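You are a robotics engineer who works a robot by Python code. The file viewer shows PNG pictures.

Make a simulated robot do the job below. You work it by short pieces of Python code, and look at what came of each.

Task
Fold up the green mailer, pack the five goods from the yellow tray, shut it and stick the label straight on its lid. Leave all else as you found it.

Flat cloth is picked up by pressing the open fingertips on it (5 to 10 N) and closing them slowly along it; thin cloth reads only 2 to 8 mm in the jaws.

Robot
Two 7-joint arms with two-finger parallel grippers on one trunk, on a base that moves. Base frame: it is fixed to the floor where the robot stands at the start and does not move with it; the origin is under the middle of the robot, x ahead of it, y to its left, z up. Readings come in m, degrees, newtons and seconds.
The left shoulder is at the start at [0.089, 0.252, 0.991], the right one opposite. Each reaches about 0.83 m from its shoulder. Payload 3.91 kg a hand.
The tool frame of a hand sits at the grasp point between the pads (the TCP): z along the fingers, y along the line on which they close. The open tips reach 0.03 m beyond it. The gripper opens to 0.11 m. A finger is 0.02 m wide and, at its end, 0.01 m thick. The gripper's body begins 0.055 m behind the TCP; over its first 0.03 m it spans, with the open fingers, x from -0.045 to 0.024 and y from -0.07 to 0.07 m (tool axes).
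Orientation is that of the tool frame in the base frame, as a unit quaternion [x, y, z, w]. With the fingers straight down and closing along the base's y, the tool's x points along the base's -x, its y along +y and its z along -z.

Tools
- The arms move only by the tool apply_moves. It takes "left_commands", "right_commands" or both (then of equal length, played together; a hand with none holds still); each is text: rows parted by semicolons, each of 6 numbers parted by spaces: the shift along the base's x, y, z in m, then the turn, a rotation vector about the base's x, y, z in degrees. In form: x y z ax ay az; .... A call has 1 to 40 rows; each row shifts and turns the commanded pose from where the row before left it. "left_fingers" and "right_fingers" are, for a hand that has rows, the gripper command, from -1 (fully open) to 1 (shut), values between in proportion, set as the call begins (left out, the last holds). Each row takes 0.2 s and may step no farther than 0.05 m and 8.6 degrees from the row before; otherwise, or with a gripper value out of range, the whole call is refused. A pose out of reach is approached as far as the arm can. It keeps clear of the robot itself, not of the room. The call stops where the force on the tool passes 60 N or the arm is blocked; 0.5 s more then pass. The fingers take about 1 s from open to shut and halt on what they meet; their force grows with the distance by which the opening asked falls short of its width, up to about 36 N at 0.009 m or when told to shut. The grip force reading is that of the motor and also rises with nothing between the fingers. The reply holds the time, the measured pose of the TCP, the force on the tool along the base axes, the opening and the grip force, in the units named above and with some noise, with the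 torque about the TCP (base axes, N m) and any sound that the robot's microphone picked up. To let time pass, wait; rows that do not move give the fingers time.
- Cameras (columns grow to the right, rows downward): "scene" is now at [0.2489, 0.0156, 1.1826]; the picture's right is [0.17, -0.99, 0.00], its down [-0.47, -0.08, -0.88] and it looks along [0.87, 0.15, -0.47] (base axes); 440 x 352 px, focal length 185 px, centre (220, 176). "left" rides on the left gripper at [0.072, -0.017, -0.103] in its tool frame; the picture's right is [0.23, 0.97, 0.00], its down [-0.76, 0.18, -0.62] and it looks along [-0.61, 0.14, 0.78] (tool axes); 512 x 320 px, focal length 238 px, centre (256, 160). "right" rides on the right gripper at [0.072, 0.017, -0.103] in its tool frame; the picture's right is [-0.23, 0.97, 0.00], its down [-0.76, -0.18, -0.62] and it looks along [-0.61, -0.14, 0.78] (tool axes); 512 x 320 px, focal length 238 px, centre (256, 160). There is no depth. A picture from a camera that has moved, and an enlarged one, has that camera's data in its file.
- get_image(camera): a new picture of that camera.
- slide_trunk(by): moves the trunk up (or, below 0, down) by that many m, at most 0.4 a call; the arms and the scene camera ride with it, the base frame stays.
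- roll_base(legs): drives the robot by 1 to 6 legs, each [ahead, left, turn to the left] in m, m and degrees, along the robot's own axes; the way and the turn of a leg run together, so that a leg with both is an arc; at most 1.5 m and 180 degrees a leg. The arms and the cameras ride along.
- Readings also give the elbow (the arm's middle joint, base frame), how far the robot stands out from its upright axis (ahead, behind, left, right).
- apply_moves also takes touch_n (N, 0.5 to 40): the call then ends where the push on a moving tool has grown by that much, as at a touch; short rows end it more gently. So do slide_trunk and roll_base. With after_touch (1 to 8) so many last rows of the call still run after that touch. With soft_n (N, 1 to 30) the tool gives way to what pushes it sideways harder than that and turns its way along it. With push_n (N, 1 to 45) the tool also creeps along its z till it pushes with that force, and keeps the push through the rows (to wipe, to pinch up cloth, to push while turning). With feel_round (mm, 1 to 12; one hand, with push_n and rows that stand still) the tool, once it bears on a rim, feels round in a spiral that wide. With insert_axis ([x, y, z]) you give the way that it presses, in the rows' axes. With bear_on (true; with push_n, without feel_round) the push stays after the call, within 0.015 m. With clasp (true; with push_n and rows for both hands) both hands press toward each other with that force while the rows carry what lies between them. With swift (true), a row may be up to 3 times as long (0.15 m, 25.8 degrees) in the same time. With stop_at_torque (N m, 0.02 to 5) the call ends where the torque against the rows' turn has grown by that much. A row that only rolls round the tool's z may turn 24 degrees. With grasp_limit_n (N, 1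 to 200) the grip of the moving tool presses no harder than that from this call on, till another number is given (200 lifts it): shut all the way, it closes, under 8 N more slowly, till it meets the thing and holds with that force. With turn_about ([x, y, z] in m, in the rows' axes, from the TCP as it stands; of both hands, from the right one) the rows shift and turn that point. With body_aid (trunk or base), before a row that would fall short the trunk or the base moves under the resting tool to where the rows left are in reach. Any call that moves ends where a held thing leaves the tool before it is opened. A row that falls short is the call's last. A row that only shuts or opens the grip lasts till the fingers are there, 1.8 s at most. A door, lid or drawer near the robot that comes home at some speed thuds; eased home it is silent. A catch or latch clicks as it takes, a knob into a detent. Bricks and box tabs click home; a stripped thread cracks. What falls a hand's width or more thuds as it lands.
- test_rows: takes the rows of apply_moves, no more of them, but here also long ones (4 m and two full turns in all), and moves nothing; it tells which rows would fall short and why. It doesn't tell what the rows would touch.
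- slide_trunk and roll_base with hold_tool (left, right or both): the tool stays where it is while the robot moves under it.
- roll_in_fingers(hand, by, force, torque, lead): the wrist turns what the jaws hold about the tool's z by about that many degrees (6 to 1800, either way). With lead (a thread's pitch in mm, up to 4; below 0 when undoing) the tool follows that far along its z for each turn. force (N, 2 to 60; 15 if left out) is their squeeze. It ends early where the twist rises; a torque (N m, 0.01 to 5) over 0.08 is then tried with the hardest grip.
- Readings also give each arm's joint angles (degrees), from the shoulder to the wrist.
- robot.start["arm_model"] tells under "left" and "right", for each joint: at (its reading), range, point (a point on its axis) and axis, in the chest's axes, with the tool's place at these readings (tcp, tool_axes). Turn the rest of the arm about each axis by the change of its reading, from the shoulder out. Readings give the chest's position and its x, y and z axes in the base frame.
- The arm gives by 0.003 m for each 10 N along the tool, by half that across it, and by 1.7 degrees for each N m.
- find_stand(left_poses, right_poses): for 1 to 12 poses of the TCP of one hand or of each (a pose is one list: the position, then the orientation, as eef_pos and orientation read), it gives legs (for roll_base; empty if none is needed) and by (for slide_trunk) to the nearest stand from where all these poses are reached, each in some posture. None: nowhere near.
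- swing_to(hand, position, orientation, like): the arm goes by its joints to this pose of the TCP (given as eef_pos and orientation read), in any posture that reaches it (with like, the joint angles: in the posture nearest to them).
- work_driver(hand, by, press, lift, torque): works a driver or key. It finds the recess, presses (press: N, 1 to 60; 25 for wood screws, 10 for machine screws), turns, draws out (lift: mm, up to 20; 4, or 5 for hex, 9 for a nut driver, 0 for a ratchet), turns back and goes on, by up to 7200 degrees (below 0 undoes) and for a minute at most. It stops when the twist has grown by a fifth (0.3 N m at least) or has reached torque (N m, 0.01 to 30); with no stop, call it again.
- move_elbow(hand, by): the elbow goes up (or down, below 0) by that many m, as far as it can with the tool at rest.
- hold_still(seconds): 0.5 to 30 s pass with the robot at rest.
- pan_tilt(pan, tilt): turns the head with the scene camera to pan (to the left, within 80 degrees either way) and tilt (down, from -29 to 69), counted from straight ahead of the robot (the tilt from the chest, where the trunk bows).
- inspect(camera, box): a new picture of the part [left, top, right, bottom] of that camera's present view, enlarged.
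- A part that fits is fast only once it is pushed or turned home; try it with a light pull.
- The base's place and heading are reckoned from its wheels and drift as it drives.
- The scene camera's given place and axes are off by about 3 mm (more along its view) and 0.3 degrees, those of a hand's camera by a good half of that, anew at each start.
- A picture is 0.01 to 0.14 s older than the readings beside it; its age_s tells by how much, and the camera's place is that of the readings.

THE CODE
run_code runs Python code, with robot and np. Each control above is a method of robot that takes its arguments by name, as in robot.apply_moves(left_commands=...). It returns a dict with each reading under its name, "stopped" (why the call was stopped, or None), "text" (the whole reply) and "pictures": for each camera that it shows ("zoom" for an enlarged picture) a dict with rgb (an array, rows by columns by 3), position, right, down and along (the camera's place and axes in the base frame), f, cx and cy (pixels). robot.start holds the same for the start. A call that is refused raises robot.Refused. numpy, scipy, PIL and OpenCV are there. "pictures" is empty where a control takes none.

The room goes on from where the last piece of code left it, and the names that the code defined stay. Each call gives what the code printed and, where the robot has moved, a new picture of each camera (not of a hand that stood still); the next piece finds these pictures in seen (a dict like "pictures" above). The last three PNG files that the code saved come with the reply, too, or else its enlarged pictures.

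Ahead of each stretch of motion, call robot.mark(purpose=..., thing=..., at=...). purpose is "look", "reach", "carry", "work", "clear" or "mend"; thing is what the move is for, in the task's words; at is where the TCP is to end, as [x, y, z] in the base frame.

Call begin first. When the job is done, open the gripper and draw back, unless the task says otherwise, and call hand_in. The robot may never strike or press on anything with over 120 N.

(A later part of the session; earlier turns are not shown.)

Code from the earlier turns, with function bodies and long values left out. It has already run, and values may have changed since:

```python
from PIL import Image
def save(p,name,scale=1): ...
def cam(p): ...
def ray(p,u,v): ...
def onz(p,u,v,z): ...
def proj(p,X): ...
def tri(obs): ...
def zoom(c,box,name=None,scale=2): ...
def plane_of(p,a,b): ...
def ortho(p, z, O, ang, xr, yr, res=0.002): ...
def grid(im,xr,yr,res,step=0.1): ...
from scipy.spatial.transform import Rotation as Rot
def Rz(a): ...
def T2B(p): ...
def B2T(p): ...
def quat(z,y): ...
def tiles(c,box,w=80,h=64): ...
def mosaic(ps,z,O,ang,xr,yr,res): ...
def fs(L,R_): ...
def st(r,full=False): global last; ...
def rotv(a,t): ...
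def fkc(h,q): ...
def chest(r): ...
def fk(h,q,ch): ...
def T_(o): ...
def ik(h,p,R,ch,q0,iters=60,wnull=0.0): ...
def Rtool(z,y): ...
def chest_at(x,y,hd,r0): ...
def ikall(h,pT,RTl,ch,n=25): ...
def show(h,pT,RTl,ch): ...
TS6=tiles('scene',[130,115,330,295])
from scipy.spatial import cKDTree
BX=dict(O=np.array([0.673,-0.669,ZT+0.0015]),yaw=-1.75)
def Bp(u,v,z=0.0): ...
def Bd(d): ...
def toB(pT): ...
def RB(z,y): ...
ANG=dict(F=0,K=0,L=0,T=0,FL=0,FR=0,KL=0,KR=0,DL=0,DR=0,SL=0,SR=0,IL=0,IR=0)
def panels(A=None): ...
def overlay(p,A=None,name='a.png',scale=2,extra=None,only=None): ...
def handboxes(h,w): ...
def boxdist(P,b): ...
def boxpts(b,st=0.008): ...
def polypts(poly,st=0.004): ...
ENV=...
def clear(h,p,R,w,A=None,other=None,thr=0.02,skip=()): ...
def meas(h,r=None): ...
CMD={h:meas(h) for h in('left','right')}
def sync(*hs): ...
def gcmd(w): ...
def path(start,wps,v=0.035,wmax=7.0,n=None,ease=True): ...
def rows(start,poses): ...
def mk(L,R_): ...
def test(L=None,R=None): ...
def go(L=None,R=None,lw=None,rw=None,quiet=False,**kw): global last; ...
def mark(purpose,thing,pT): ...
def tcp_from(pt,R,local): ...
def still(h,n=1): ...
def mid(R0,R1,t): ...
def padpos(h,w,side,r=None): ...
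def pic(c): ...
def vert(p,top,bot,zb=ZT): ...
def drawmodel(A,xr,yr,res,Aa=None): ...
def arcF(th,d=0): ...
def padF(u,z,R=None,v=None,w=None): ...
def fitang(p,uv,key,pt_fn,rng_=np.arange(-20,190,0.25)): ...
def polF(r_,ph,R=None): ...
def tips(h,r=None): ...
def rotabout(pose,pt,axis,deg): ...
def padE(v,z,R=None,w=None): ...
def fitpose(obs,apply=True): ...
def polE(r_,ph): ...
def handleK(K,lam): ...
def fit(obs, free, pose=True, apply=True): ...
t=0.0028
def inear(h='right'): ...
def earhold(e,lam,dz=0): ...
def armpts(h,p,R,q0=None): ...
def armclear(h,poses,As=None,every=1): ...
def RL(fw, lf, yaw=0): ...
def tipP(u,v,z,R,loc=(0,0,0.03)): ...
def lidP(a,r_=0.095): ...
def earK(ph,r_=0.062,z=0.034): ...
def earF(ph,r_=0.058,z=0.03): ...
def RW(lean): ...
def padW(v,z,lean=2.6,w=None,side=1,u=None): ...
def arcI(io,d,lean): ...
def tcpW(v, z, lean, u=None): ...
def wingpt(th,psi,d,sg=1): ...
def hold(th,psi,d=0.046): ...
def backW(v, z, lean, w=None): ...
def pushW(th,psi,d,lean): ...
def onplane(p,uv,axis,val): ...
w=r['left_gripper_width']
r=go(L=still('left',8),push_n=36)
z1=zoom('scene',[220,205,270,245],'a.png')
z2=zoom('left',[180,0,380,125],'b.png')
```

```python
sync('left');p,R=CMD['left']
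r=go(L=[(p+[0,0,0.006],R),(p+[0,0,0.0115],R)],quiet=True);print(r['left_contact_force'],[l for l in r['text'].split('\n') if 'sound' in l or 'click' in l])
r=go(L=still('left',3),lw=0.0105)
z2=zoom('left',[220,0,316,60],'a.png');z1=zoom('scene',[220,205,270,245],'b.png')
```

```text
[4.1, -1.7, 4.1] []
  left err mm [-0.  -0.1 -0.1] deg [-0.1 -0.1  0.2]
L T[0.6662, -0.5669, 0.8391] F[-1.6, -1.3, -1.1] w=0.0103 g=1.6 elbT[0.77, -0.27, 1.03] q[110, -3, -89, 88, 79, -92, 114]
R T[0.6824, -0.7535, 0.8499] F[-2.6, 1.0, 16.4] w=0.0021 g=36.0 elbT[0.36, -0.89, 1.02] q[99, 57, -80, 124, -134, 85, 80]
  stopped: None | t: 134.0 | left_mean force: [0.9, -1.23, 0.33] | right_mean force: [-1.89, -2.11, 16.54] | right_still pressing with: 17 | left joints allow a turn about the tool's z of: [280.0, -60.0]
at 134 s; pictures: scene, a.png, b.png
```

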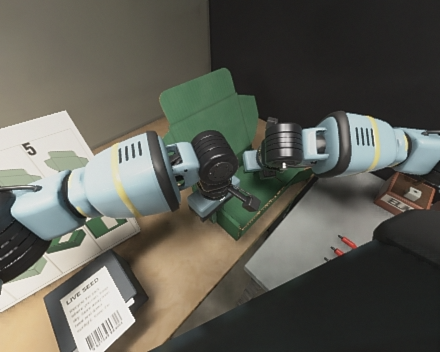

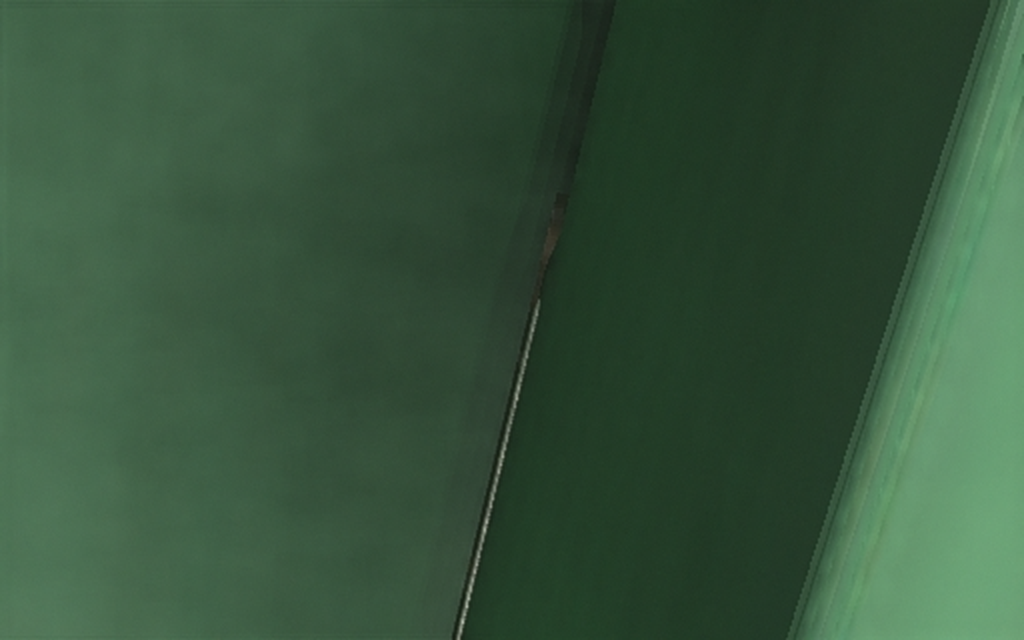

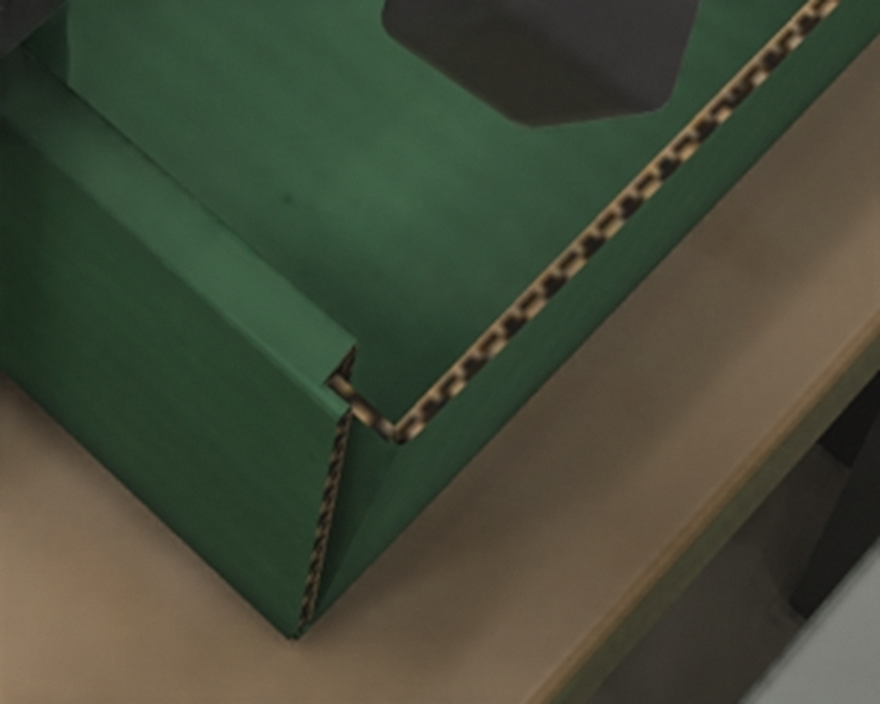

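```python
z2=zoom('left',[215,10,311,90],'a.png');z3=zoom('scene',[228,215,258,239],'b.png')
print('strip',onplane(z1,(328/2,384/2),0,-0.077),onplane(z1,(357/2,345/2),0,-0.077),'outer top',onplane(z1,(345/2,415/2),0,-0.0805),'foot',onplane(z1,(296/2,638/2),0,-0.0805))
# tab size in the flat, from earlier close pictures
O0=(BX['O'].copy(),BX['yaw'])
xr=(0.59,0.77);yr=(-0.50,-0.37);res=0.0002
A=mosaic(TS6,0.8028,(0,0),53,xr,yr,res);Image.fromarray(grid(A,xr,yr,res,0.01)).save('c.png')
```

```text
strip [-0.077   0.1232  0.073 ] [-0.077   0.1182  0.0766] outer top [-0.0805  0.1236  0.0702] foot [-0.0805  0.1254 -0.0003]
at 134 s; pictures: a.png, b.png, c.png
```

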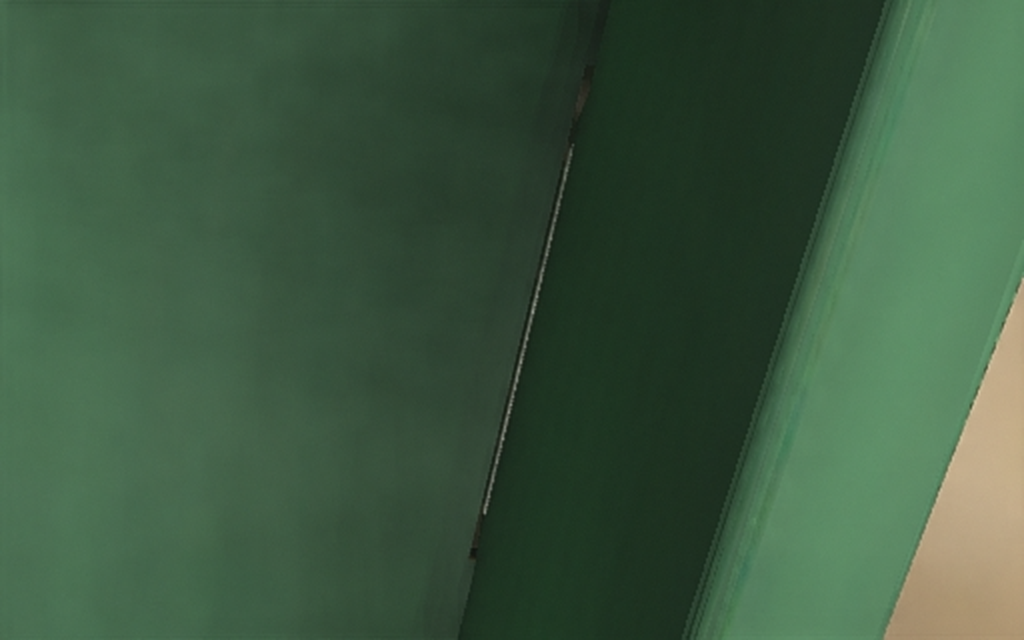

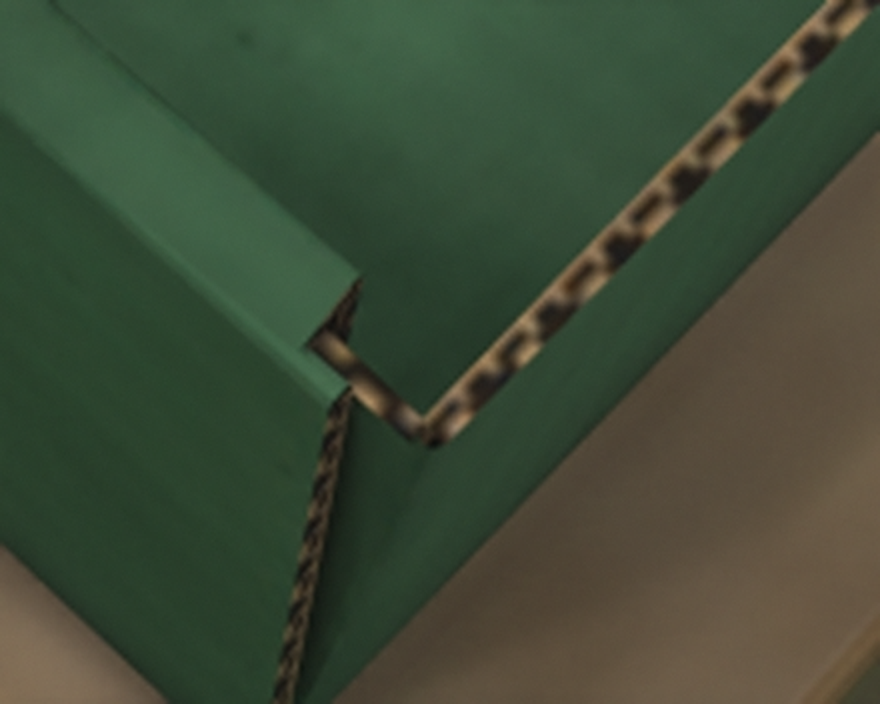

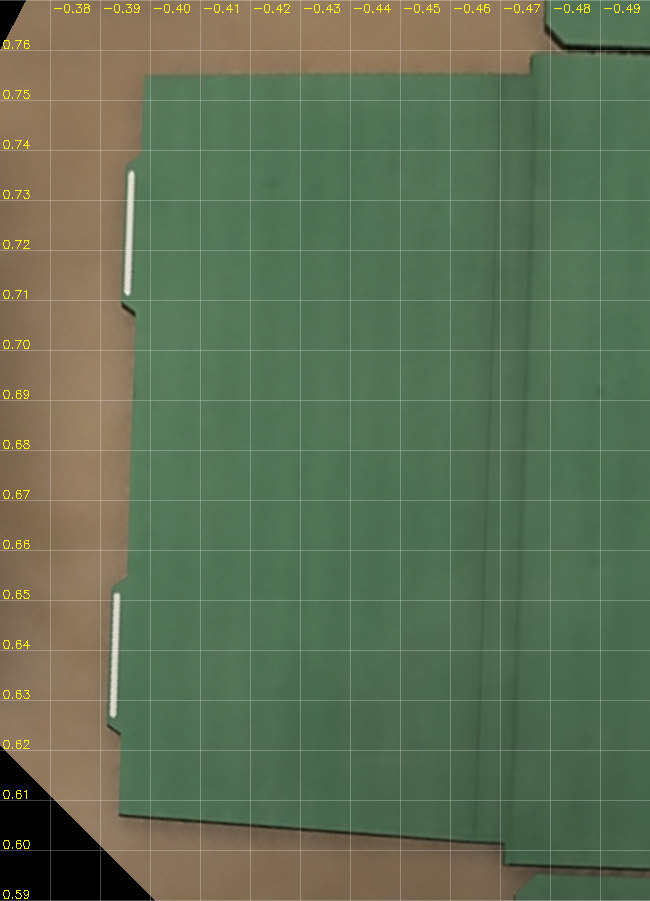

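```python
sync('left');oth=(*meas('right'),0.003)
vS=toB(CMD['left'][0])[1];print(vS)
def palm(u,z,lam):
    l=np.radians(lam);R=RB((np.sin(l),0,-np.cos(l)),(0,1,0));return (tcp_from(Bp(u,vS,z),R,(0.01,0,0.03)),R)
P=path(CMD['left'],[palm(0.0,0.015,14),palm(0.017,0.019,30)],n=6)
ANG.update(SL=90,IL=180,F=84,FL=90,KL=90,K=90)
print(clear('left',*palm(0.017,0.009,30),0.0103,other=oth,skip=('SL','IL','FL','KL')))
o=robot.test_rows(**mk(P+[palm(0.017,0.005,30)],None));print(o['text'])
if 'every row' in o['text']:
    mark('work','green mailer: press the left tabs into their slots',palm(0.017,0.009,30)[0])
    r=go(L=P)
    z1=zoom('scene',[180,170,280,250],'a.png')
```

```text
0.12074303878523707
base/f- 8, F/cam 11, hand/wrist -13, table/f+ 9.0
every row is in reach
  left err mm [-0.2  3.  -1.6] deg [ 0.2  0.1 -0.5]
L T[0.6781, -0.5641, 0.8484] F[-2.0, 1.9, 0.2] w=0.0112 g=4.1 elbT[0.75, -0.31, 1.06] q[118, -10, -100, 95, 63, -99, 127]
R T[0.6827, -0.7537, 0.8498] F[-1.4, -0.0, 16.7] w=0.0021 g=36.6 elbT[0.36, -0.89, 1.02] q[100, 57, -80, 124, -134, 85, 80]
  stopped: None | t: 135.6 | right_still pressing with: 17 | left joints allow a turn about the tool's z of: [110.0, -50.0]
at 136 s; pictures: scene, left, a.png
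```

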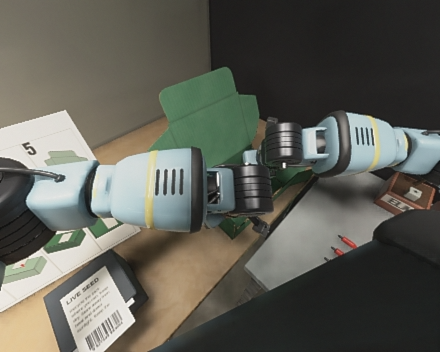

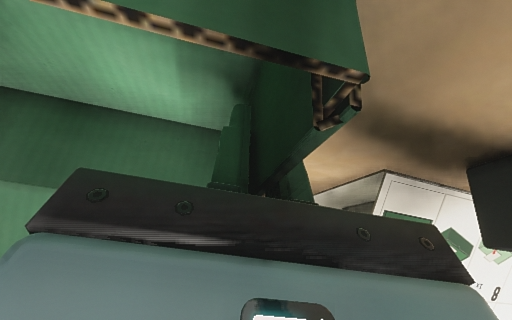

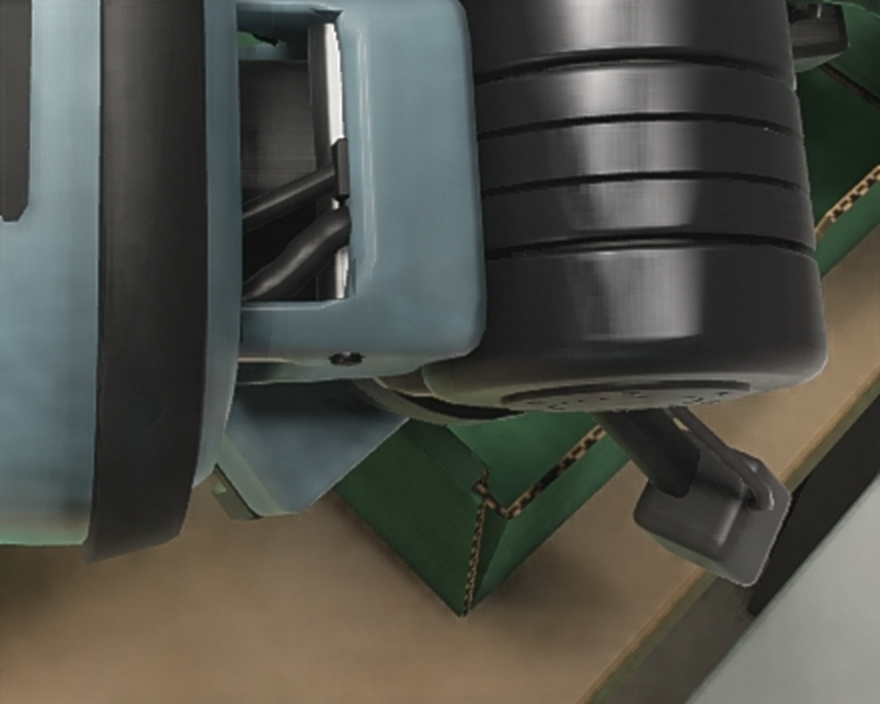

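```python
z0=zoom('left',[270,50,400,150],'b.png')
p,R=CMD['left']
r=go(L=[(p+Bd((0,-0.002,-0.003)),R)]*10,lw=0.0073,push_n=25,insert_axis=[0,0,-1])
p,R=meas('left');print('tip',toB(p+R@[0.01,0,0.03]))
z1=zoom('left',[270,50,400,150],'a.png')
```

```text
left err mm [-0.2  4.1 -7.7] deg [-0.1  0.9 -0.5]
L T[0.6781, -0.5649, 0.8393] F[-0.1, 12.3, 24.5] w=0.0100 g=7.6 elbT[0.75, -0.31, 1.06] q[116, -10, -100, 94, 62, -98, 127]
R T[0.6854, -0.754, 0.8481] F[0.7, -3.2, 16.8] w=0.0022 g=35.7 elbT[0.36, -0.89, 1.02] q[99, 57, -80, 124, -134, 85, 81]
  stopped: None | t: 137.7 | left_mean force: [-9.81, 6.88, 19.44] | right_mean force: [3.14, -1.62, 16.68] | right_still pressing with: 17 | left joints allow a turn about the tool's z of: [90.0, -60.0]
tip [0.01628934 0.12272973 0.0082203 ]
at 138 s; pictures: scene, left, b.png, a.png
```

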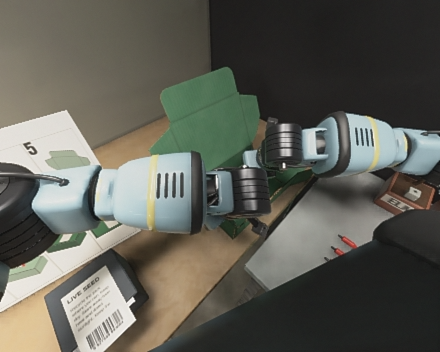

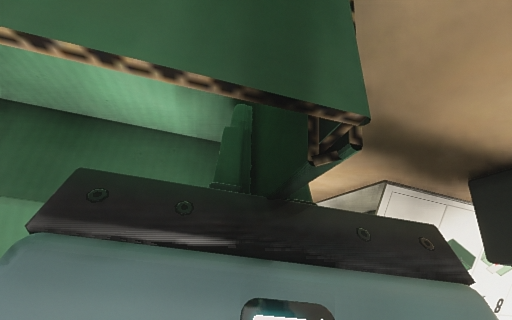

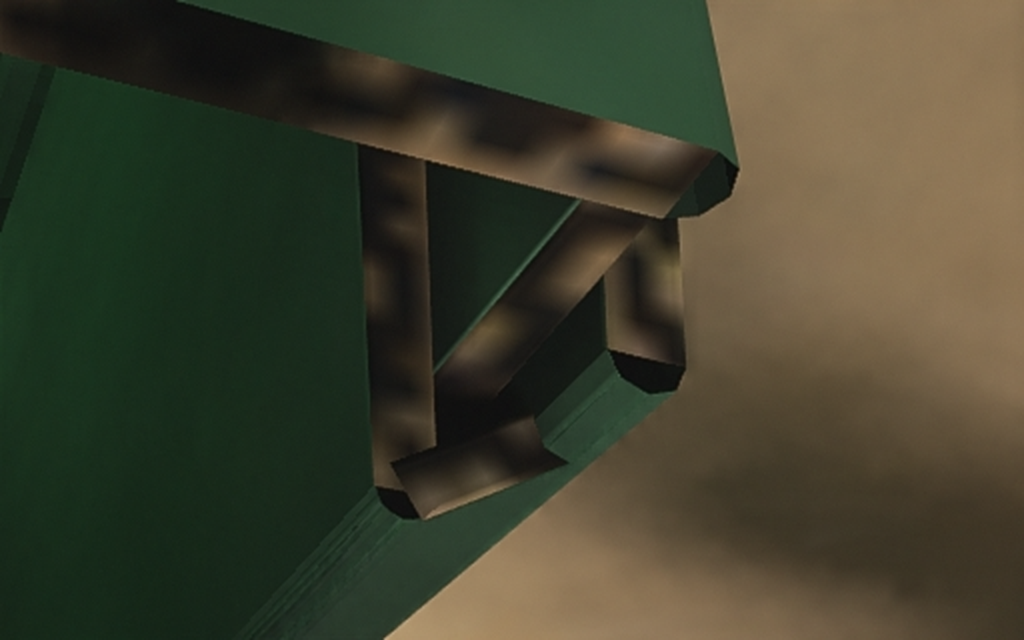

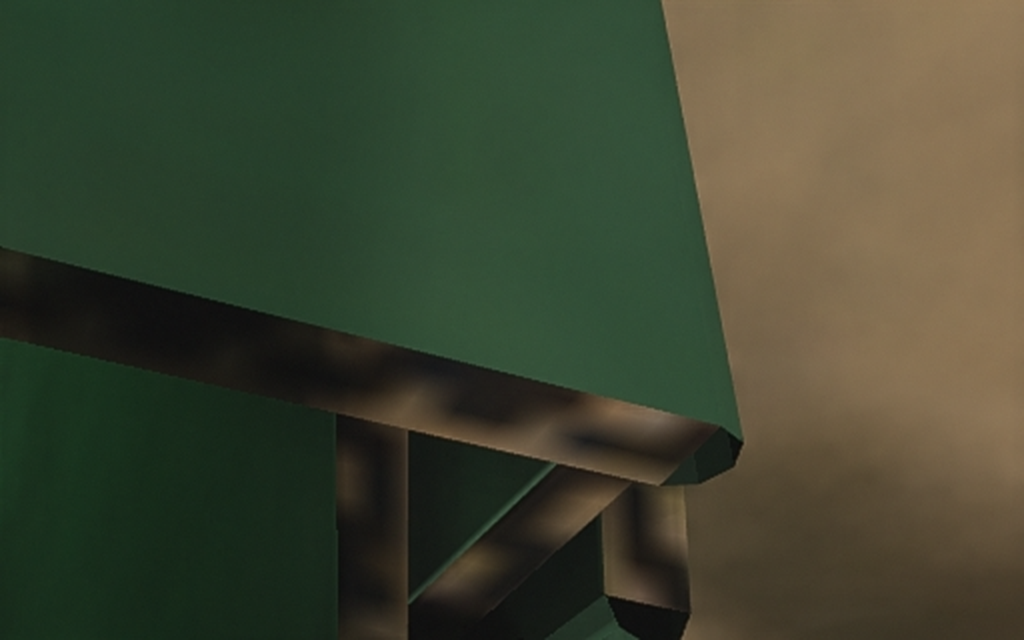

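```python
z1=zoom('left',[280,95,400,170],'a.png');z2=zoom('left',[200,70,360,210],'b.png');z3=zoom('scene',[190,130,320,250],'c.png')
```

```text
at 138 s; pictures: a.png, b.png, c.png
```

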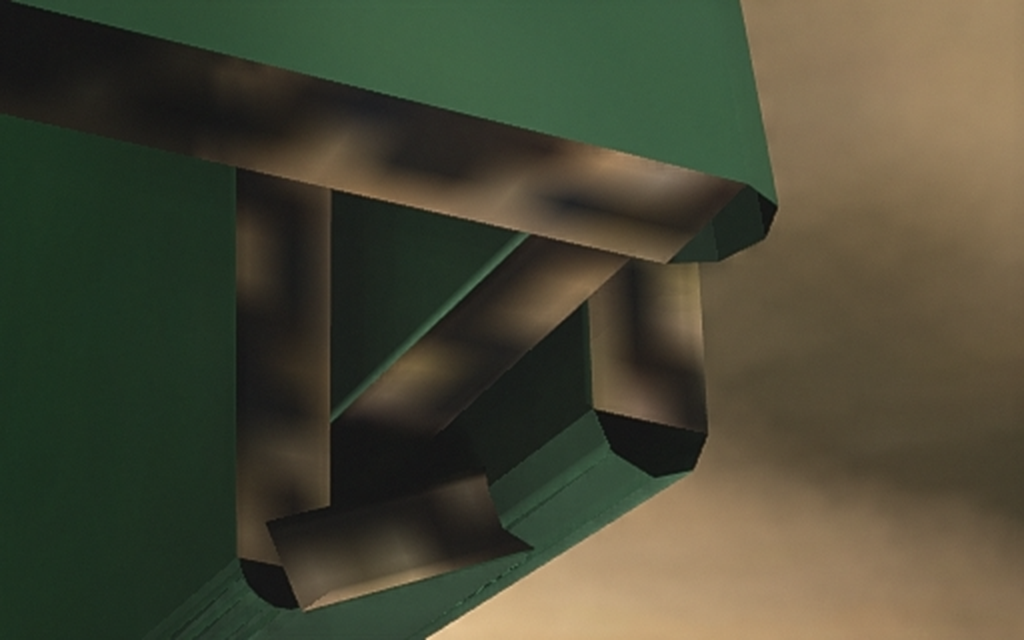

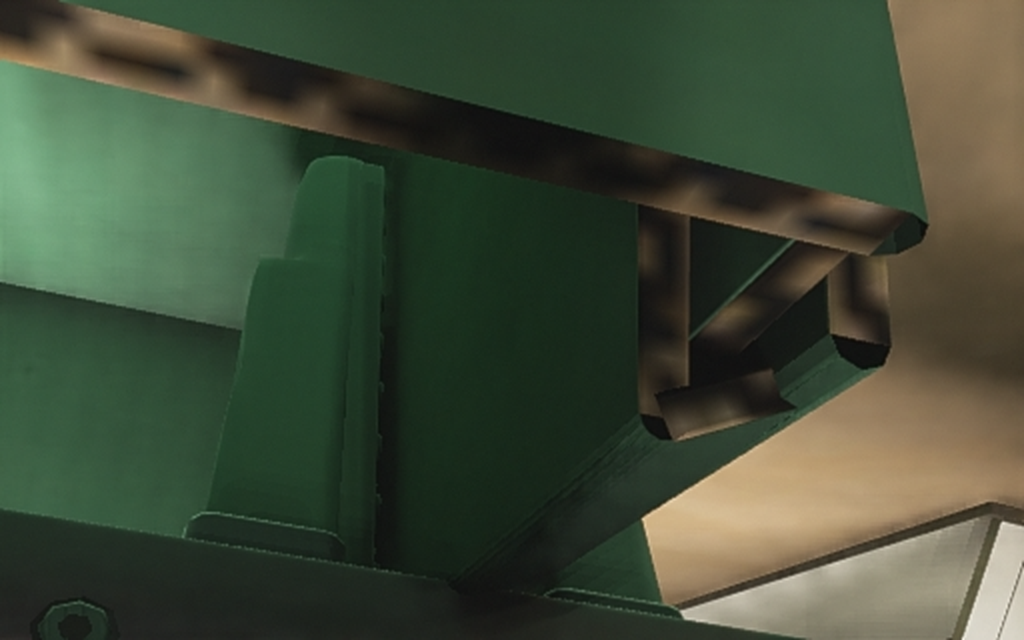

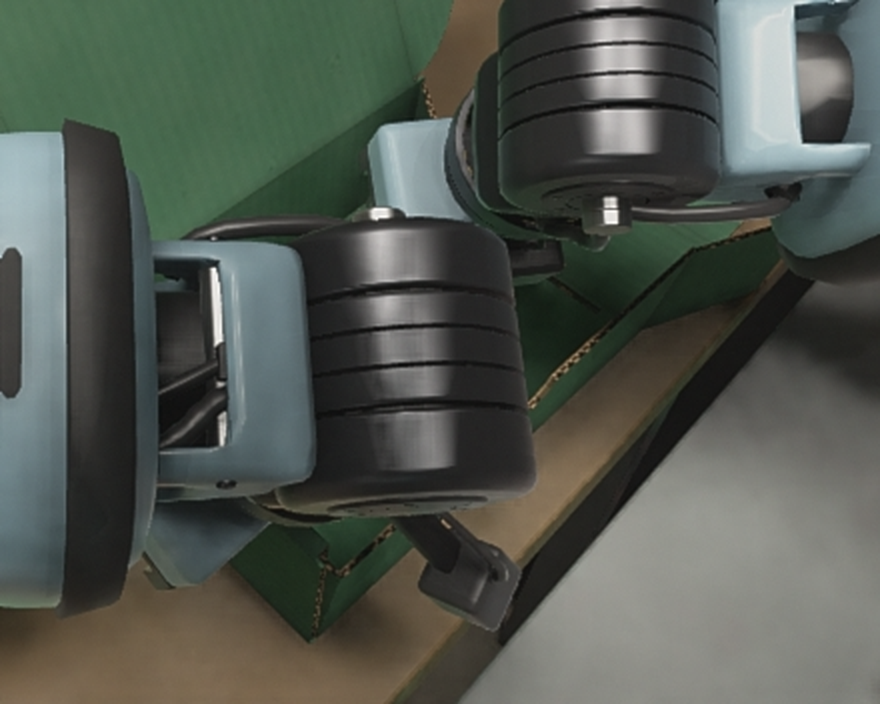

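```python
sync('left');p,R=CMD['left']
r=go(L=[(p+Bd((0,0.0035,0)),R)]*8,lw=0.003,push_n=25,insert_axis=[0,0,-1])
p,R=meas('left');print('tip',toB(p+R@[0.01,0,0.03]))
z1=zoom('left',[280,95,400,170],'a.png')
```

```text
left err mm [-0.1 -3.3 -0.1] deg [-0.1  0.1 -0.2]
L T[0.6781, -0.5647, 0.8392] F[2.3, 3.3, 24.4] w=0.0089 g=18.9 elbT[0.75, -0.31, 1.06] q[116, -10, -100, 94, 62, -98, 127]
R T[0.6853, -0.7542, 0.8481] F[-0.6, -2.0, 16.9] w=0.0022 g=36.2 elbT[0.36, -0.89, 1.02] q[99, 57, -80, 124, -134, 85, 81]
  stopped: None | t: 139.5 | left_mean force: [-0.89, 3.08, 25.21] | right_mean force: [1.58, -1.78, 17.05] | right_still pressing with: 17 | left joints allow a turn about the tool's z of: [100.0, -60.0]
tip [0.01621238 0.12289856 0.00811414]
at 140 s; pictures: scene, a.png
```

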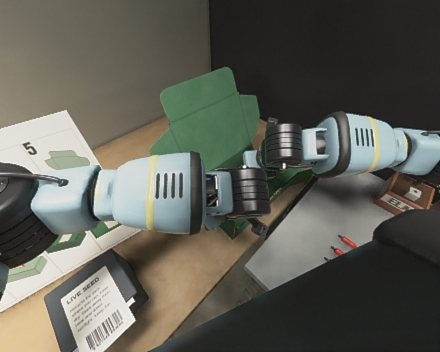

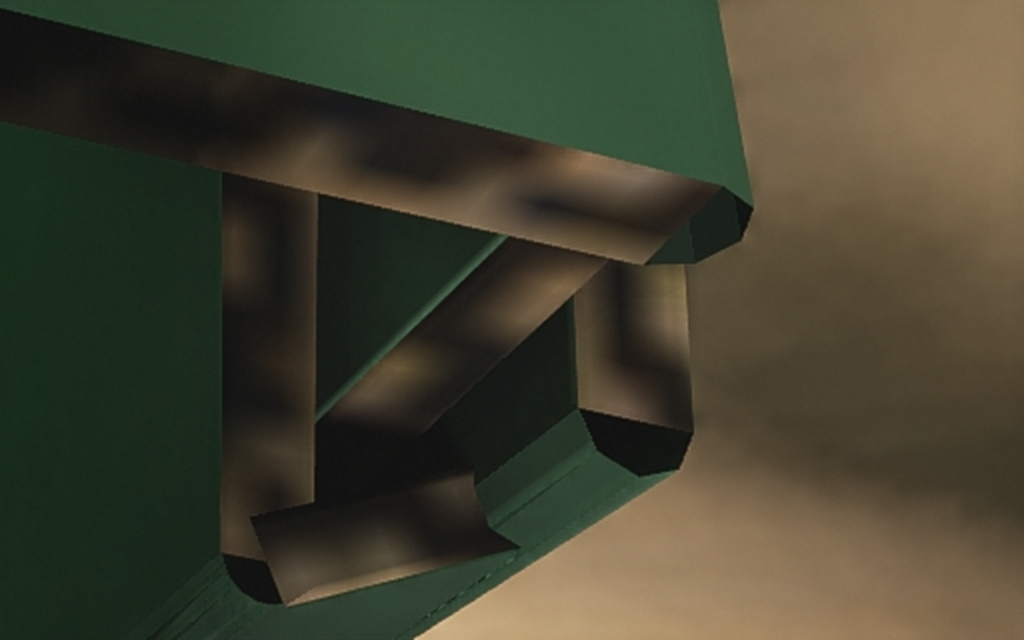

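```python
def strip(p,pts,u=-0.077):
    X=[onplane(p,(a/2,b_/2),0,u) for a,b_ in pts];print(X)
    print('tilt',np.degrees(np.arctan2(X[0][2]-X[1][2],abs(X[0][1]-X[1][1]))),np.linalg.norm(X[0]-X[1]))
strip(z1,[(252,517),(472,473),(285,605),(520,547)])
strip(z0,[(392,463),(535,418),(424,518),(568,462)])
print('outer wall top corners',onplane(z1,(579/2,408/2),0,-0.0805),onplane(z1,(692/2,432/2),0,-0.0805),'lower',onplane(z1,(686/2,266/2),0,-0.0805))
print('inner wall edge',onplane(z1,(222/2,553/2),0,-0.077),onplane(z1,(222/2,175/2),0,-0.0765))
```

```text
[array([-0.077 ,  0.1191,  0.0817]), array([-0.077 ,  0.1227,  0.0802]), array([-0.077 ,  0.1197,  0.083 ]), array([-0.077 ,  0.1235,  0.0814])]
tilt 22.61986494804041 0.003900000000000006
[array([-0.077 ,  0.12  ,  0.0852]), array([-0.077 ,  0.1234,  0.0833]), array([-0.077 ,  0.1207,  0.0865]), array([-0.077 ,  0.1242,  0.0843])]
tilt 29.197486046064455 0.0038948684188300888
outer wall top corners [-0.0805  0.1224  0.0809] [-0.0805  0.1241  0.0809] lower [-0.0805  0.1242  0.0782]
inner wall edge [-0.077   0.1187  0.0824] [-0.0765  0.1187  0.0754]
at 140 s; pictures: none, as the robot has not moved
```

```python
sync('left');p,R=CMD['left']
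r=go(L=[(p,R)]*8,lw=0.0063,push_n=42,insert_axis=[0,0,-1])
p,R=meas('left');print('tip',toB(p+R@[0.01,0,0.03]))
z1=zoom('left',[280,95,400,170],'a.png');z2=zoom('left',[200,70,360,210],'b.png')
```

```text
left err mm [-0.2 -0.8 -2.3] deg [0.1 0.8 0.2]
L T[0.6779, -0.5655, 0.8369] F[0.9, 6.2, 42.8] w=0.0095 g=12.8 elbT[0.75, -0.3, 1.05] q[116, -10, -100, 94, 62, -98, 126]
R T[0.6853, -0.7542, 0.848] F[0.8, -3.3, 15.5] w=0.0022 g=36.3 elbT[0.36, -0.89, 1.02] q[99, 57, -80, 124, -134, 85, 80]
  stopped: None | t: 141.5 | left_mean force: [-2.13, 3.35, 39.13] | right_mean force: [3.3, -1.28, 16.26] | right_still pressing with: 17 | left joints allow a turn about the tool's z of: [100.0, -60.0] | heard: click, click
tip [0.01558331 0.12221383 0.0057317 ]
at 142 s; pictures: scene, left, a.png, b.png
```

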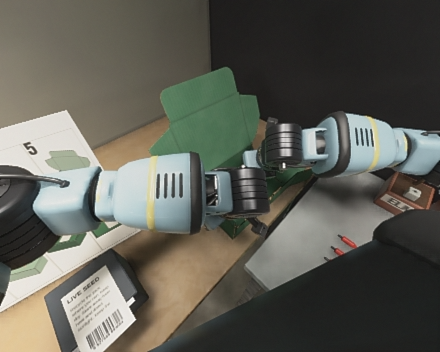

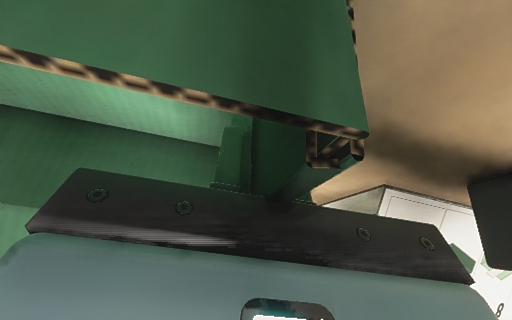

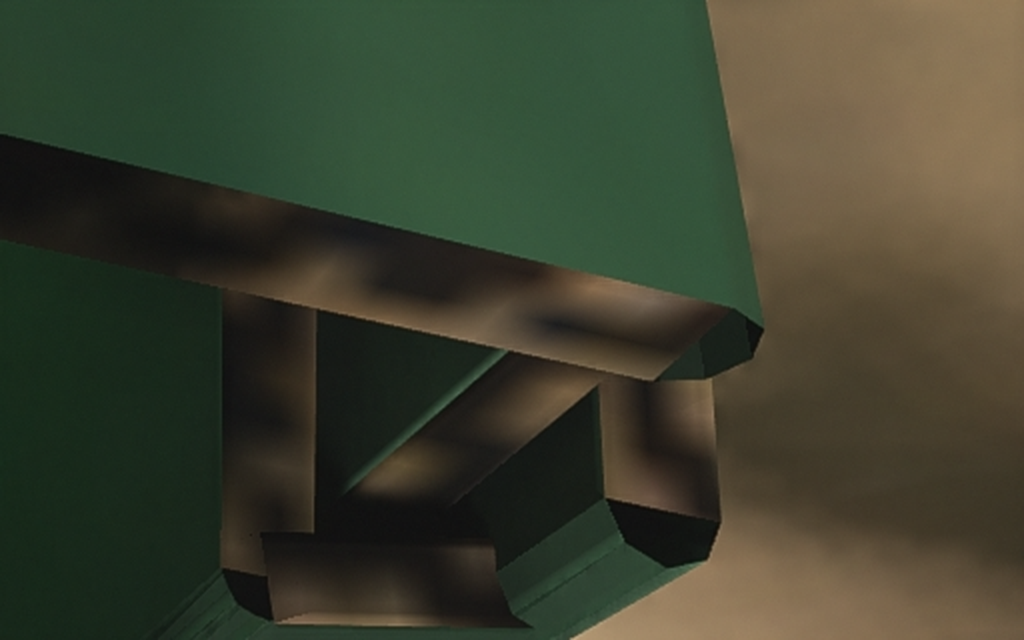

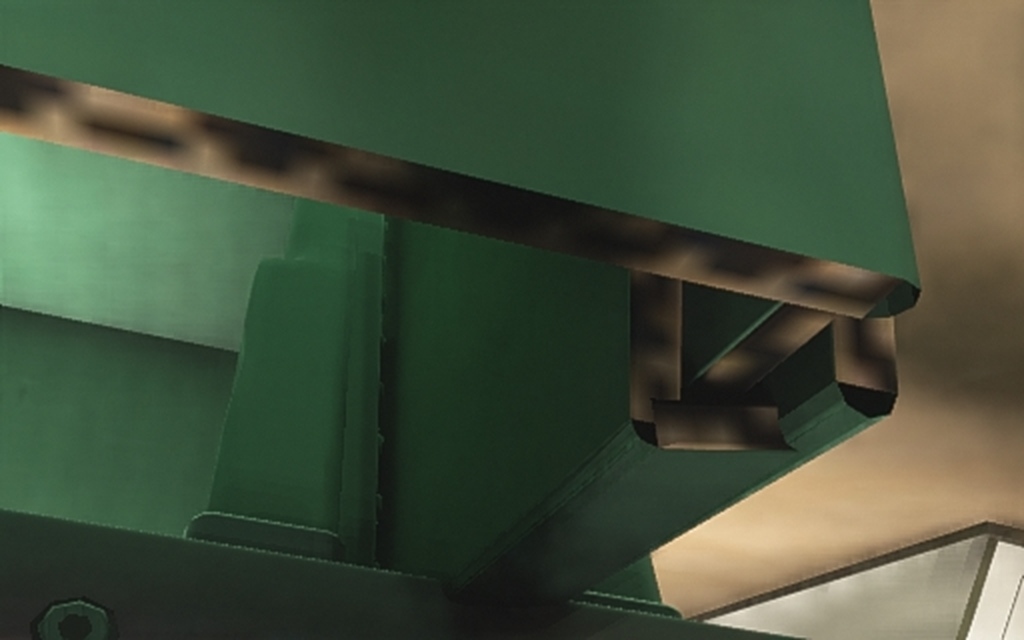

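```python
sync('left','right')
pl,Rl=CMD['left'];pr_,Rr_=CMD['right']
mark('clear','green mailer: back right ear',pr_-Rr_[:,2]*0.06+[0,0,0.02])
r=go(L=[(pl+[0,0.001,0.010],Rl),(pl+[0,0.002,0.019],Rl),(pl+[0,0.002,0.019],Rl)],R=[(pr_+[0,-0.001,0.003],Rr_),(pr_+[0,-0.002,0.007],Rr_),(pr_+[0,-0.002,0.007],Rr_)],lw=0.0)
sync('left','right');pr_,Rr_=CMD['right']
Rv=RB((0.12,0,-1),(0,-1,0))
P=[(pr_,Rr_)]+path(CMD['right'],[(pr_-Rr_[:,2]*0.03+[0,-0.004,0.012],Rr_,0.02),(Bp(-0.03,-0.135,0.14),mid(Rr_,Rv,0.7))],v=0.03)
r=go(R=P,rw=0.03)
pl_=pic('left');ps=zoom('scene',[140,60,360,280]);pr=pic('right')
overlay(ps,dict(KR=80),name='b.png');overlay(pr,dict(KR=80),name='a.png')
```

```text
left err mm [  0.6  -0.5 -18.8] deg [-0.2 -0.  -0.4]
  right err mm [-0.8  2.  -4.7] deg [0.3 1.  0.7]
L T[0.6786, -0.564, 0.8371] F[-0.5, -4.5, -3.2] w=0.0091 g=36.1 elbT[0.75, -0.3, 1.05] q[116, -9, -100, 95, 62, -98, 126]
R T[0.6845, -0.7541, 0.8503] F[0.2, 1.8, 7.9] w=0.0021 g=36.0 elbT[0.36, -0.88, 1.02] q[100, 58, -79, 124, -132, 85, 79]
  stopped: None | t: 142.3 | left joints allow a turn about the tool's z of: [110.0, -60.0] | right joints allow a turn about the tool's z of: [130.0, -270.0]
  right err mm [-1.  -2.5 -4.4] deg [-1.   0.9 -0. ]
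L T[0.6799, -0.5613, 0.8386] F[0.2, 0.9, 3.6] w=0.0090 g=36.1 elbT[0.75, -0.31, 1.05] q[116, -9, -100, 95, 61, -99, 127]
R T[0.6339, -0.8248, 0.9356] F[0.2, 0.1, -0.7] w=0.0298 g=0.1 elbT[0.3, -0.9, 1.07] q[109, 69, -70, 116, -100, 90, 33]
  stopped: None | t: 146.2 | right joints allow a turn about the tool's z of: [140.0, -200.0]
at 146 s; pictures: scene, right, b.png, a.png
```

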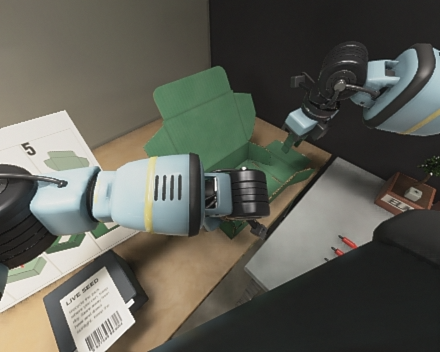

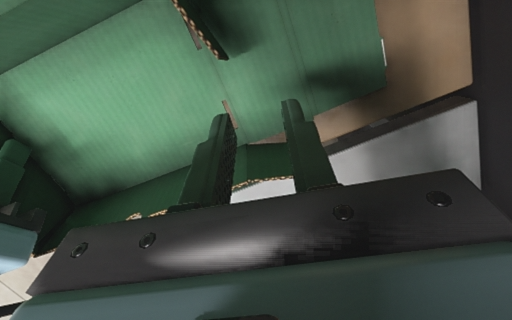

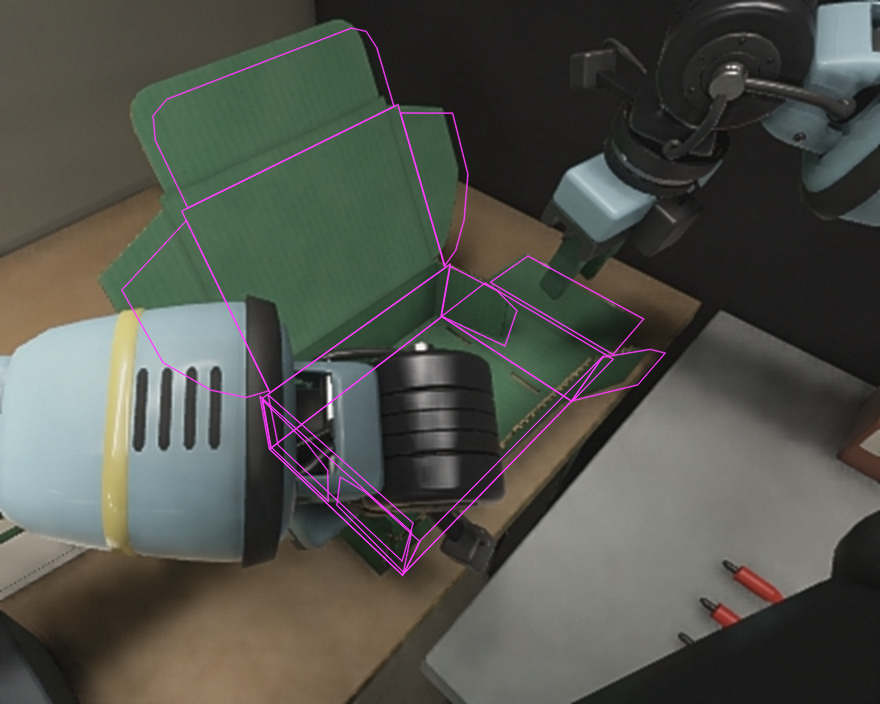

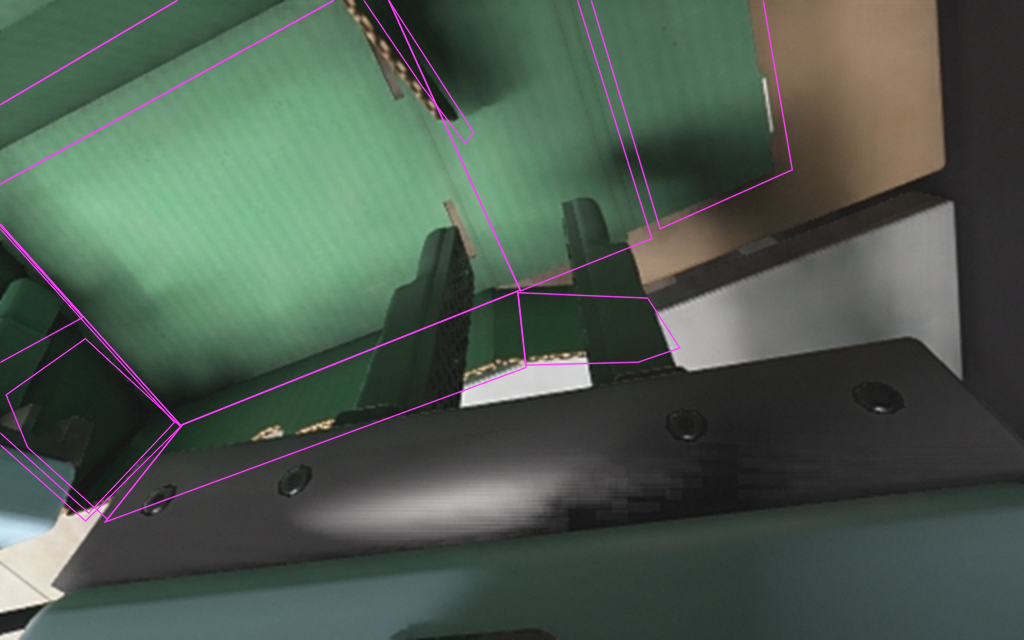

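```python
ANG.update(KR=78,K=85,FR=-27)
fit([(pr,(400/2,97/2),(0.0258,-0.1135,t)),(pr,(448/2,202/2),(-0.0258,-0.1135,t)),(pr,(472/2,256/2),(-0.0585,-0.1135,t)),(pr,(776/2,172/2),(-0.074,-0.274,t)),
 (ps,(383/2,575/2),(-0.0805,0.124,0.0)),(ps,(162/2,198/2),('L',2)),(ps,(385/2,98/2),('L',1)),(ps,(437/2,262/2),('K',1)),(pr,(447/2,120/2),('KR',2)),(pr,(524/2,360/2),('F',1))],['K','L','KR','F'])
p,R=meas('left');print('left in box',toB(p),np.round(Rz(BX['yaw']).T@R,3))
overlay(pr,name='a.png')
sync('left');p,R=CMD['left']
dB=np.array([-0.008,0.08,0.0])
P=path(CMD['left'],[(p+dB+[0,0,0.0015],R)],v=0.018)
O0=BX['O'].copy();BX['O'][:2]+=dB[:2]
Pn=panels();print('lid to card',min(cKDTree(ENV['card']).query(polypts(Pn[k]))[0].min() for k in('DL','T','L')))
print(clear('left',*P[-1],0.009,skip=('SL','IL','FL','KL')));armclear('left',P,every=3);test(L=P)
BX['O'][:]=O0
```

```text
pose [ 0.6759 -0.682  -1.8399] {'K': 85.0, 'L': -23.9, 'KR': 77.6, 'F': 80.5} res mm [ 2.3  0.5  1.5 -1.2  2.4 -0.1  1.7 -1.7 -1.1 -0.1  1.8  2.7 -0.1  2.2
  0.3 -2.1 -1.2 -1.5 -7.3  3.6]
left in box [1.16525257e-04 1.20816917e-01 3.86000000e-02] [[-0.872 -0.013  0.49 ]
 [-0.01   1.     0.009]
 [-0.49   0.003 -0.872]]
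lid to card 0.053471159006730565
base/f- 8, F/cam 16, table/f- 9.0
   arm 0 e0 elb [ 0.76 -0.3   1.06] [ 116   -8 -100   98   61 -100  129] {}
   arm 3 e0 elb [ 0.77 -0.27  1.06] [ 116   -2 -101  109   61 -102  133] {}
   arm 5 e0 elb [ 0.78 -0.25  1.06] [ 116    1 -101  114   61 -103  136] {}
TEST 6 0 every row is in reach
at 146 s; pictures: scene, a.png
```

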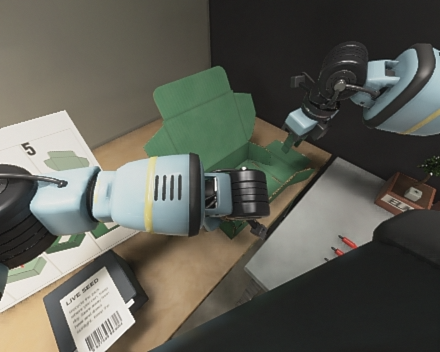

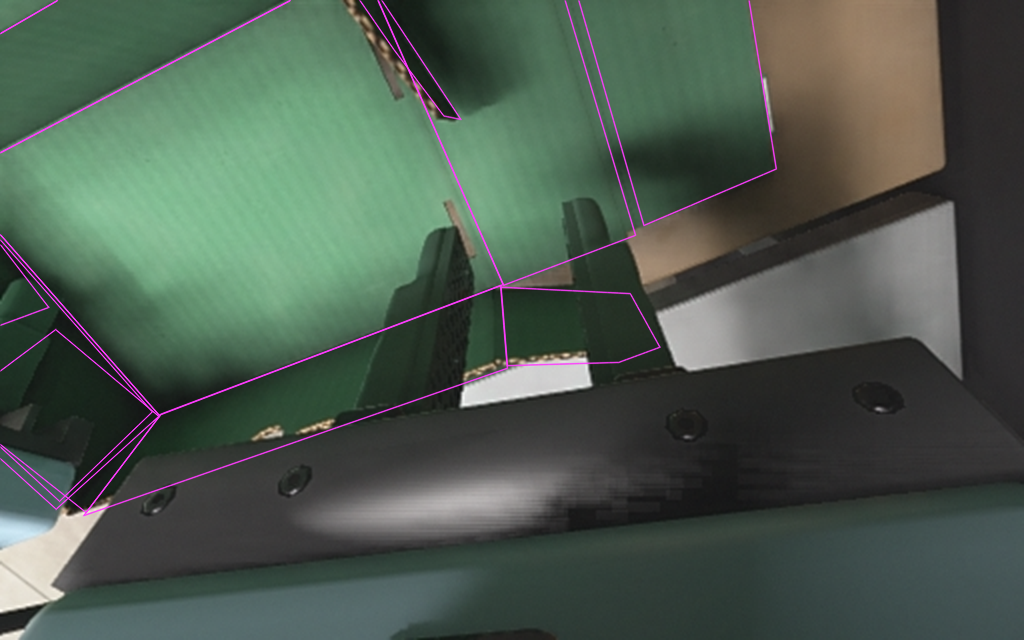

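```python
sync('left','right');p,R=CMD['left']
dB=np.array([0.0,0.08,0.0])
PL=path(CMD['left'],[(p+dB+[0,0,0.001],R)],n=5)
BX['O'][:2]+=dB[:2];ANG.update(F=83)
def RR(fw,rt):  # right hand, closing along v, camera to the back; leaning fw to the front and rt to the right
    return Rz(BX['yaw'])@Rot.from_euler('YX',[-fw,rt],degrees=True).as_matrix()@Rtool((0,0,-1),(0,-1,0))
print(RR(10,10)[:,2])
Rg=RR(0,8)
def earFR(ph,r_=0.058,z=0.03): 
    t_=np.radians(ph);return tipP(-0.082+r_*np.sin(t_),-0.119-r_*np.cos(t_),z,Rg)
PR=path(CMD['right'],[tipP(-0.10,-0.175,0.105,Rg),tipP(-0.136,-0.158,0.09,Rg),earFR(-58,0.062,0.04)],v=0.02)
P2=[earFR(ph) for ph in (-48,-32,-10,14,38,62,86,110,132,148,157)]
oth=(*PL[-1],0.009)
for i,ps_ in enumerate(PR): print(i,clear('right',*ps_,0,other=oth,thr=0.015),end=' ; ')
for ph in (14,86,132,157): print(ph,clear('right',*earFR(ph),0,A=dict(FR=ph+13),other=oth,thr=0.015))
o=robot.test_rows(**mk(PL,PR+P2));print(o['text'])
if 'every row' in o['text']:
    mark('carry','green mailer',PL[-1][0])
    r=go(L=PL,R=PR,rw=0)
    sync('left')
    mark('work','green mailer: hold the box by its left wall',CMD['left'][0])
    r=go(L=still('left',3),push_n=15,bear_on=True,insert_axis=[0,0,-1])
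    ps=zoom('scene',[140,60,360,280]);pr=pic('right')
    overlay(ps,name='b.png');overlay(pr,name='a.png')
```

```text
[ 0.1764971   0.16806816 -0.96984631]
0  ; 1  ; 2  ; 3  ; 4  ; 5  ; 6  ; 7  ; 8 FR/f+ 14 ; 9 FR/f+ 12 ; 14 FR/F- -4
86 FR/F- 1
132 FR/f- 1
157 F/f+ 14, FR/f- 3
every row is in reach
  left err mm [-1.2 -0.9 -1. ] deg [-0.1  0.   0.2]
  right err mm [-0.8  1.9 -0.3] deg [-0.3  0.1  0.3]
L T[0.6787, -0.4821, 0.8386] F[0.3, -1.0, 4.5] w=0.0088 g=36.3 elbT[0.78, -0.25, 1.07] q[120, 1, -104, 114, 63, -99, 136]
R T[0.5356, -0.7518, 0.8694] F[1.0, -0.1, 1.1] w=0.0000 g=27.7 elbT[0.25, -0.9, 1.06] q[100, 78, -73, 130, -89, 86, 30]
  stopped: None | t: 148.8 | left joints allow a turn about the tool's z of: [220.0, -40.0] | right joints allow a turn about the tool's z of: [140.0, -200.0]
  left err mm [ 1.1 -0.8 -1.1] deg [0.1 1.  0.1]
L T[0.6798, -0.4829, 0.8375] F[3.2, -0.7, 14.6] w=0.0088 g=36.0 elbT[0.78, -0.25, 1.07] q[119, 1, -104, 114, 63, -98, 136]
R T[0.5355, -0.7517, 0.8697] F[1.0, 0.1, 0.7] w=0.0000 g=27.2 elbT[0.25, -0.9, 1.06] q[100, 78, -73, 130, -89, 86, 30]
  stopped: None | t: 149.6 | left_mean force: [1.51, 0.74, 10.98] | left_still pressing with: 15 | right_mean force: [-0.14, -0.33, 0.55] | left joints allow a turn about the tool's z of: [210.0, -40.0]
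at 150 s; pictures: scene, right, left, b.png, a.png
```

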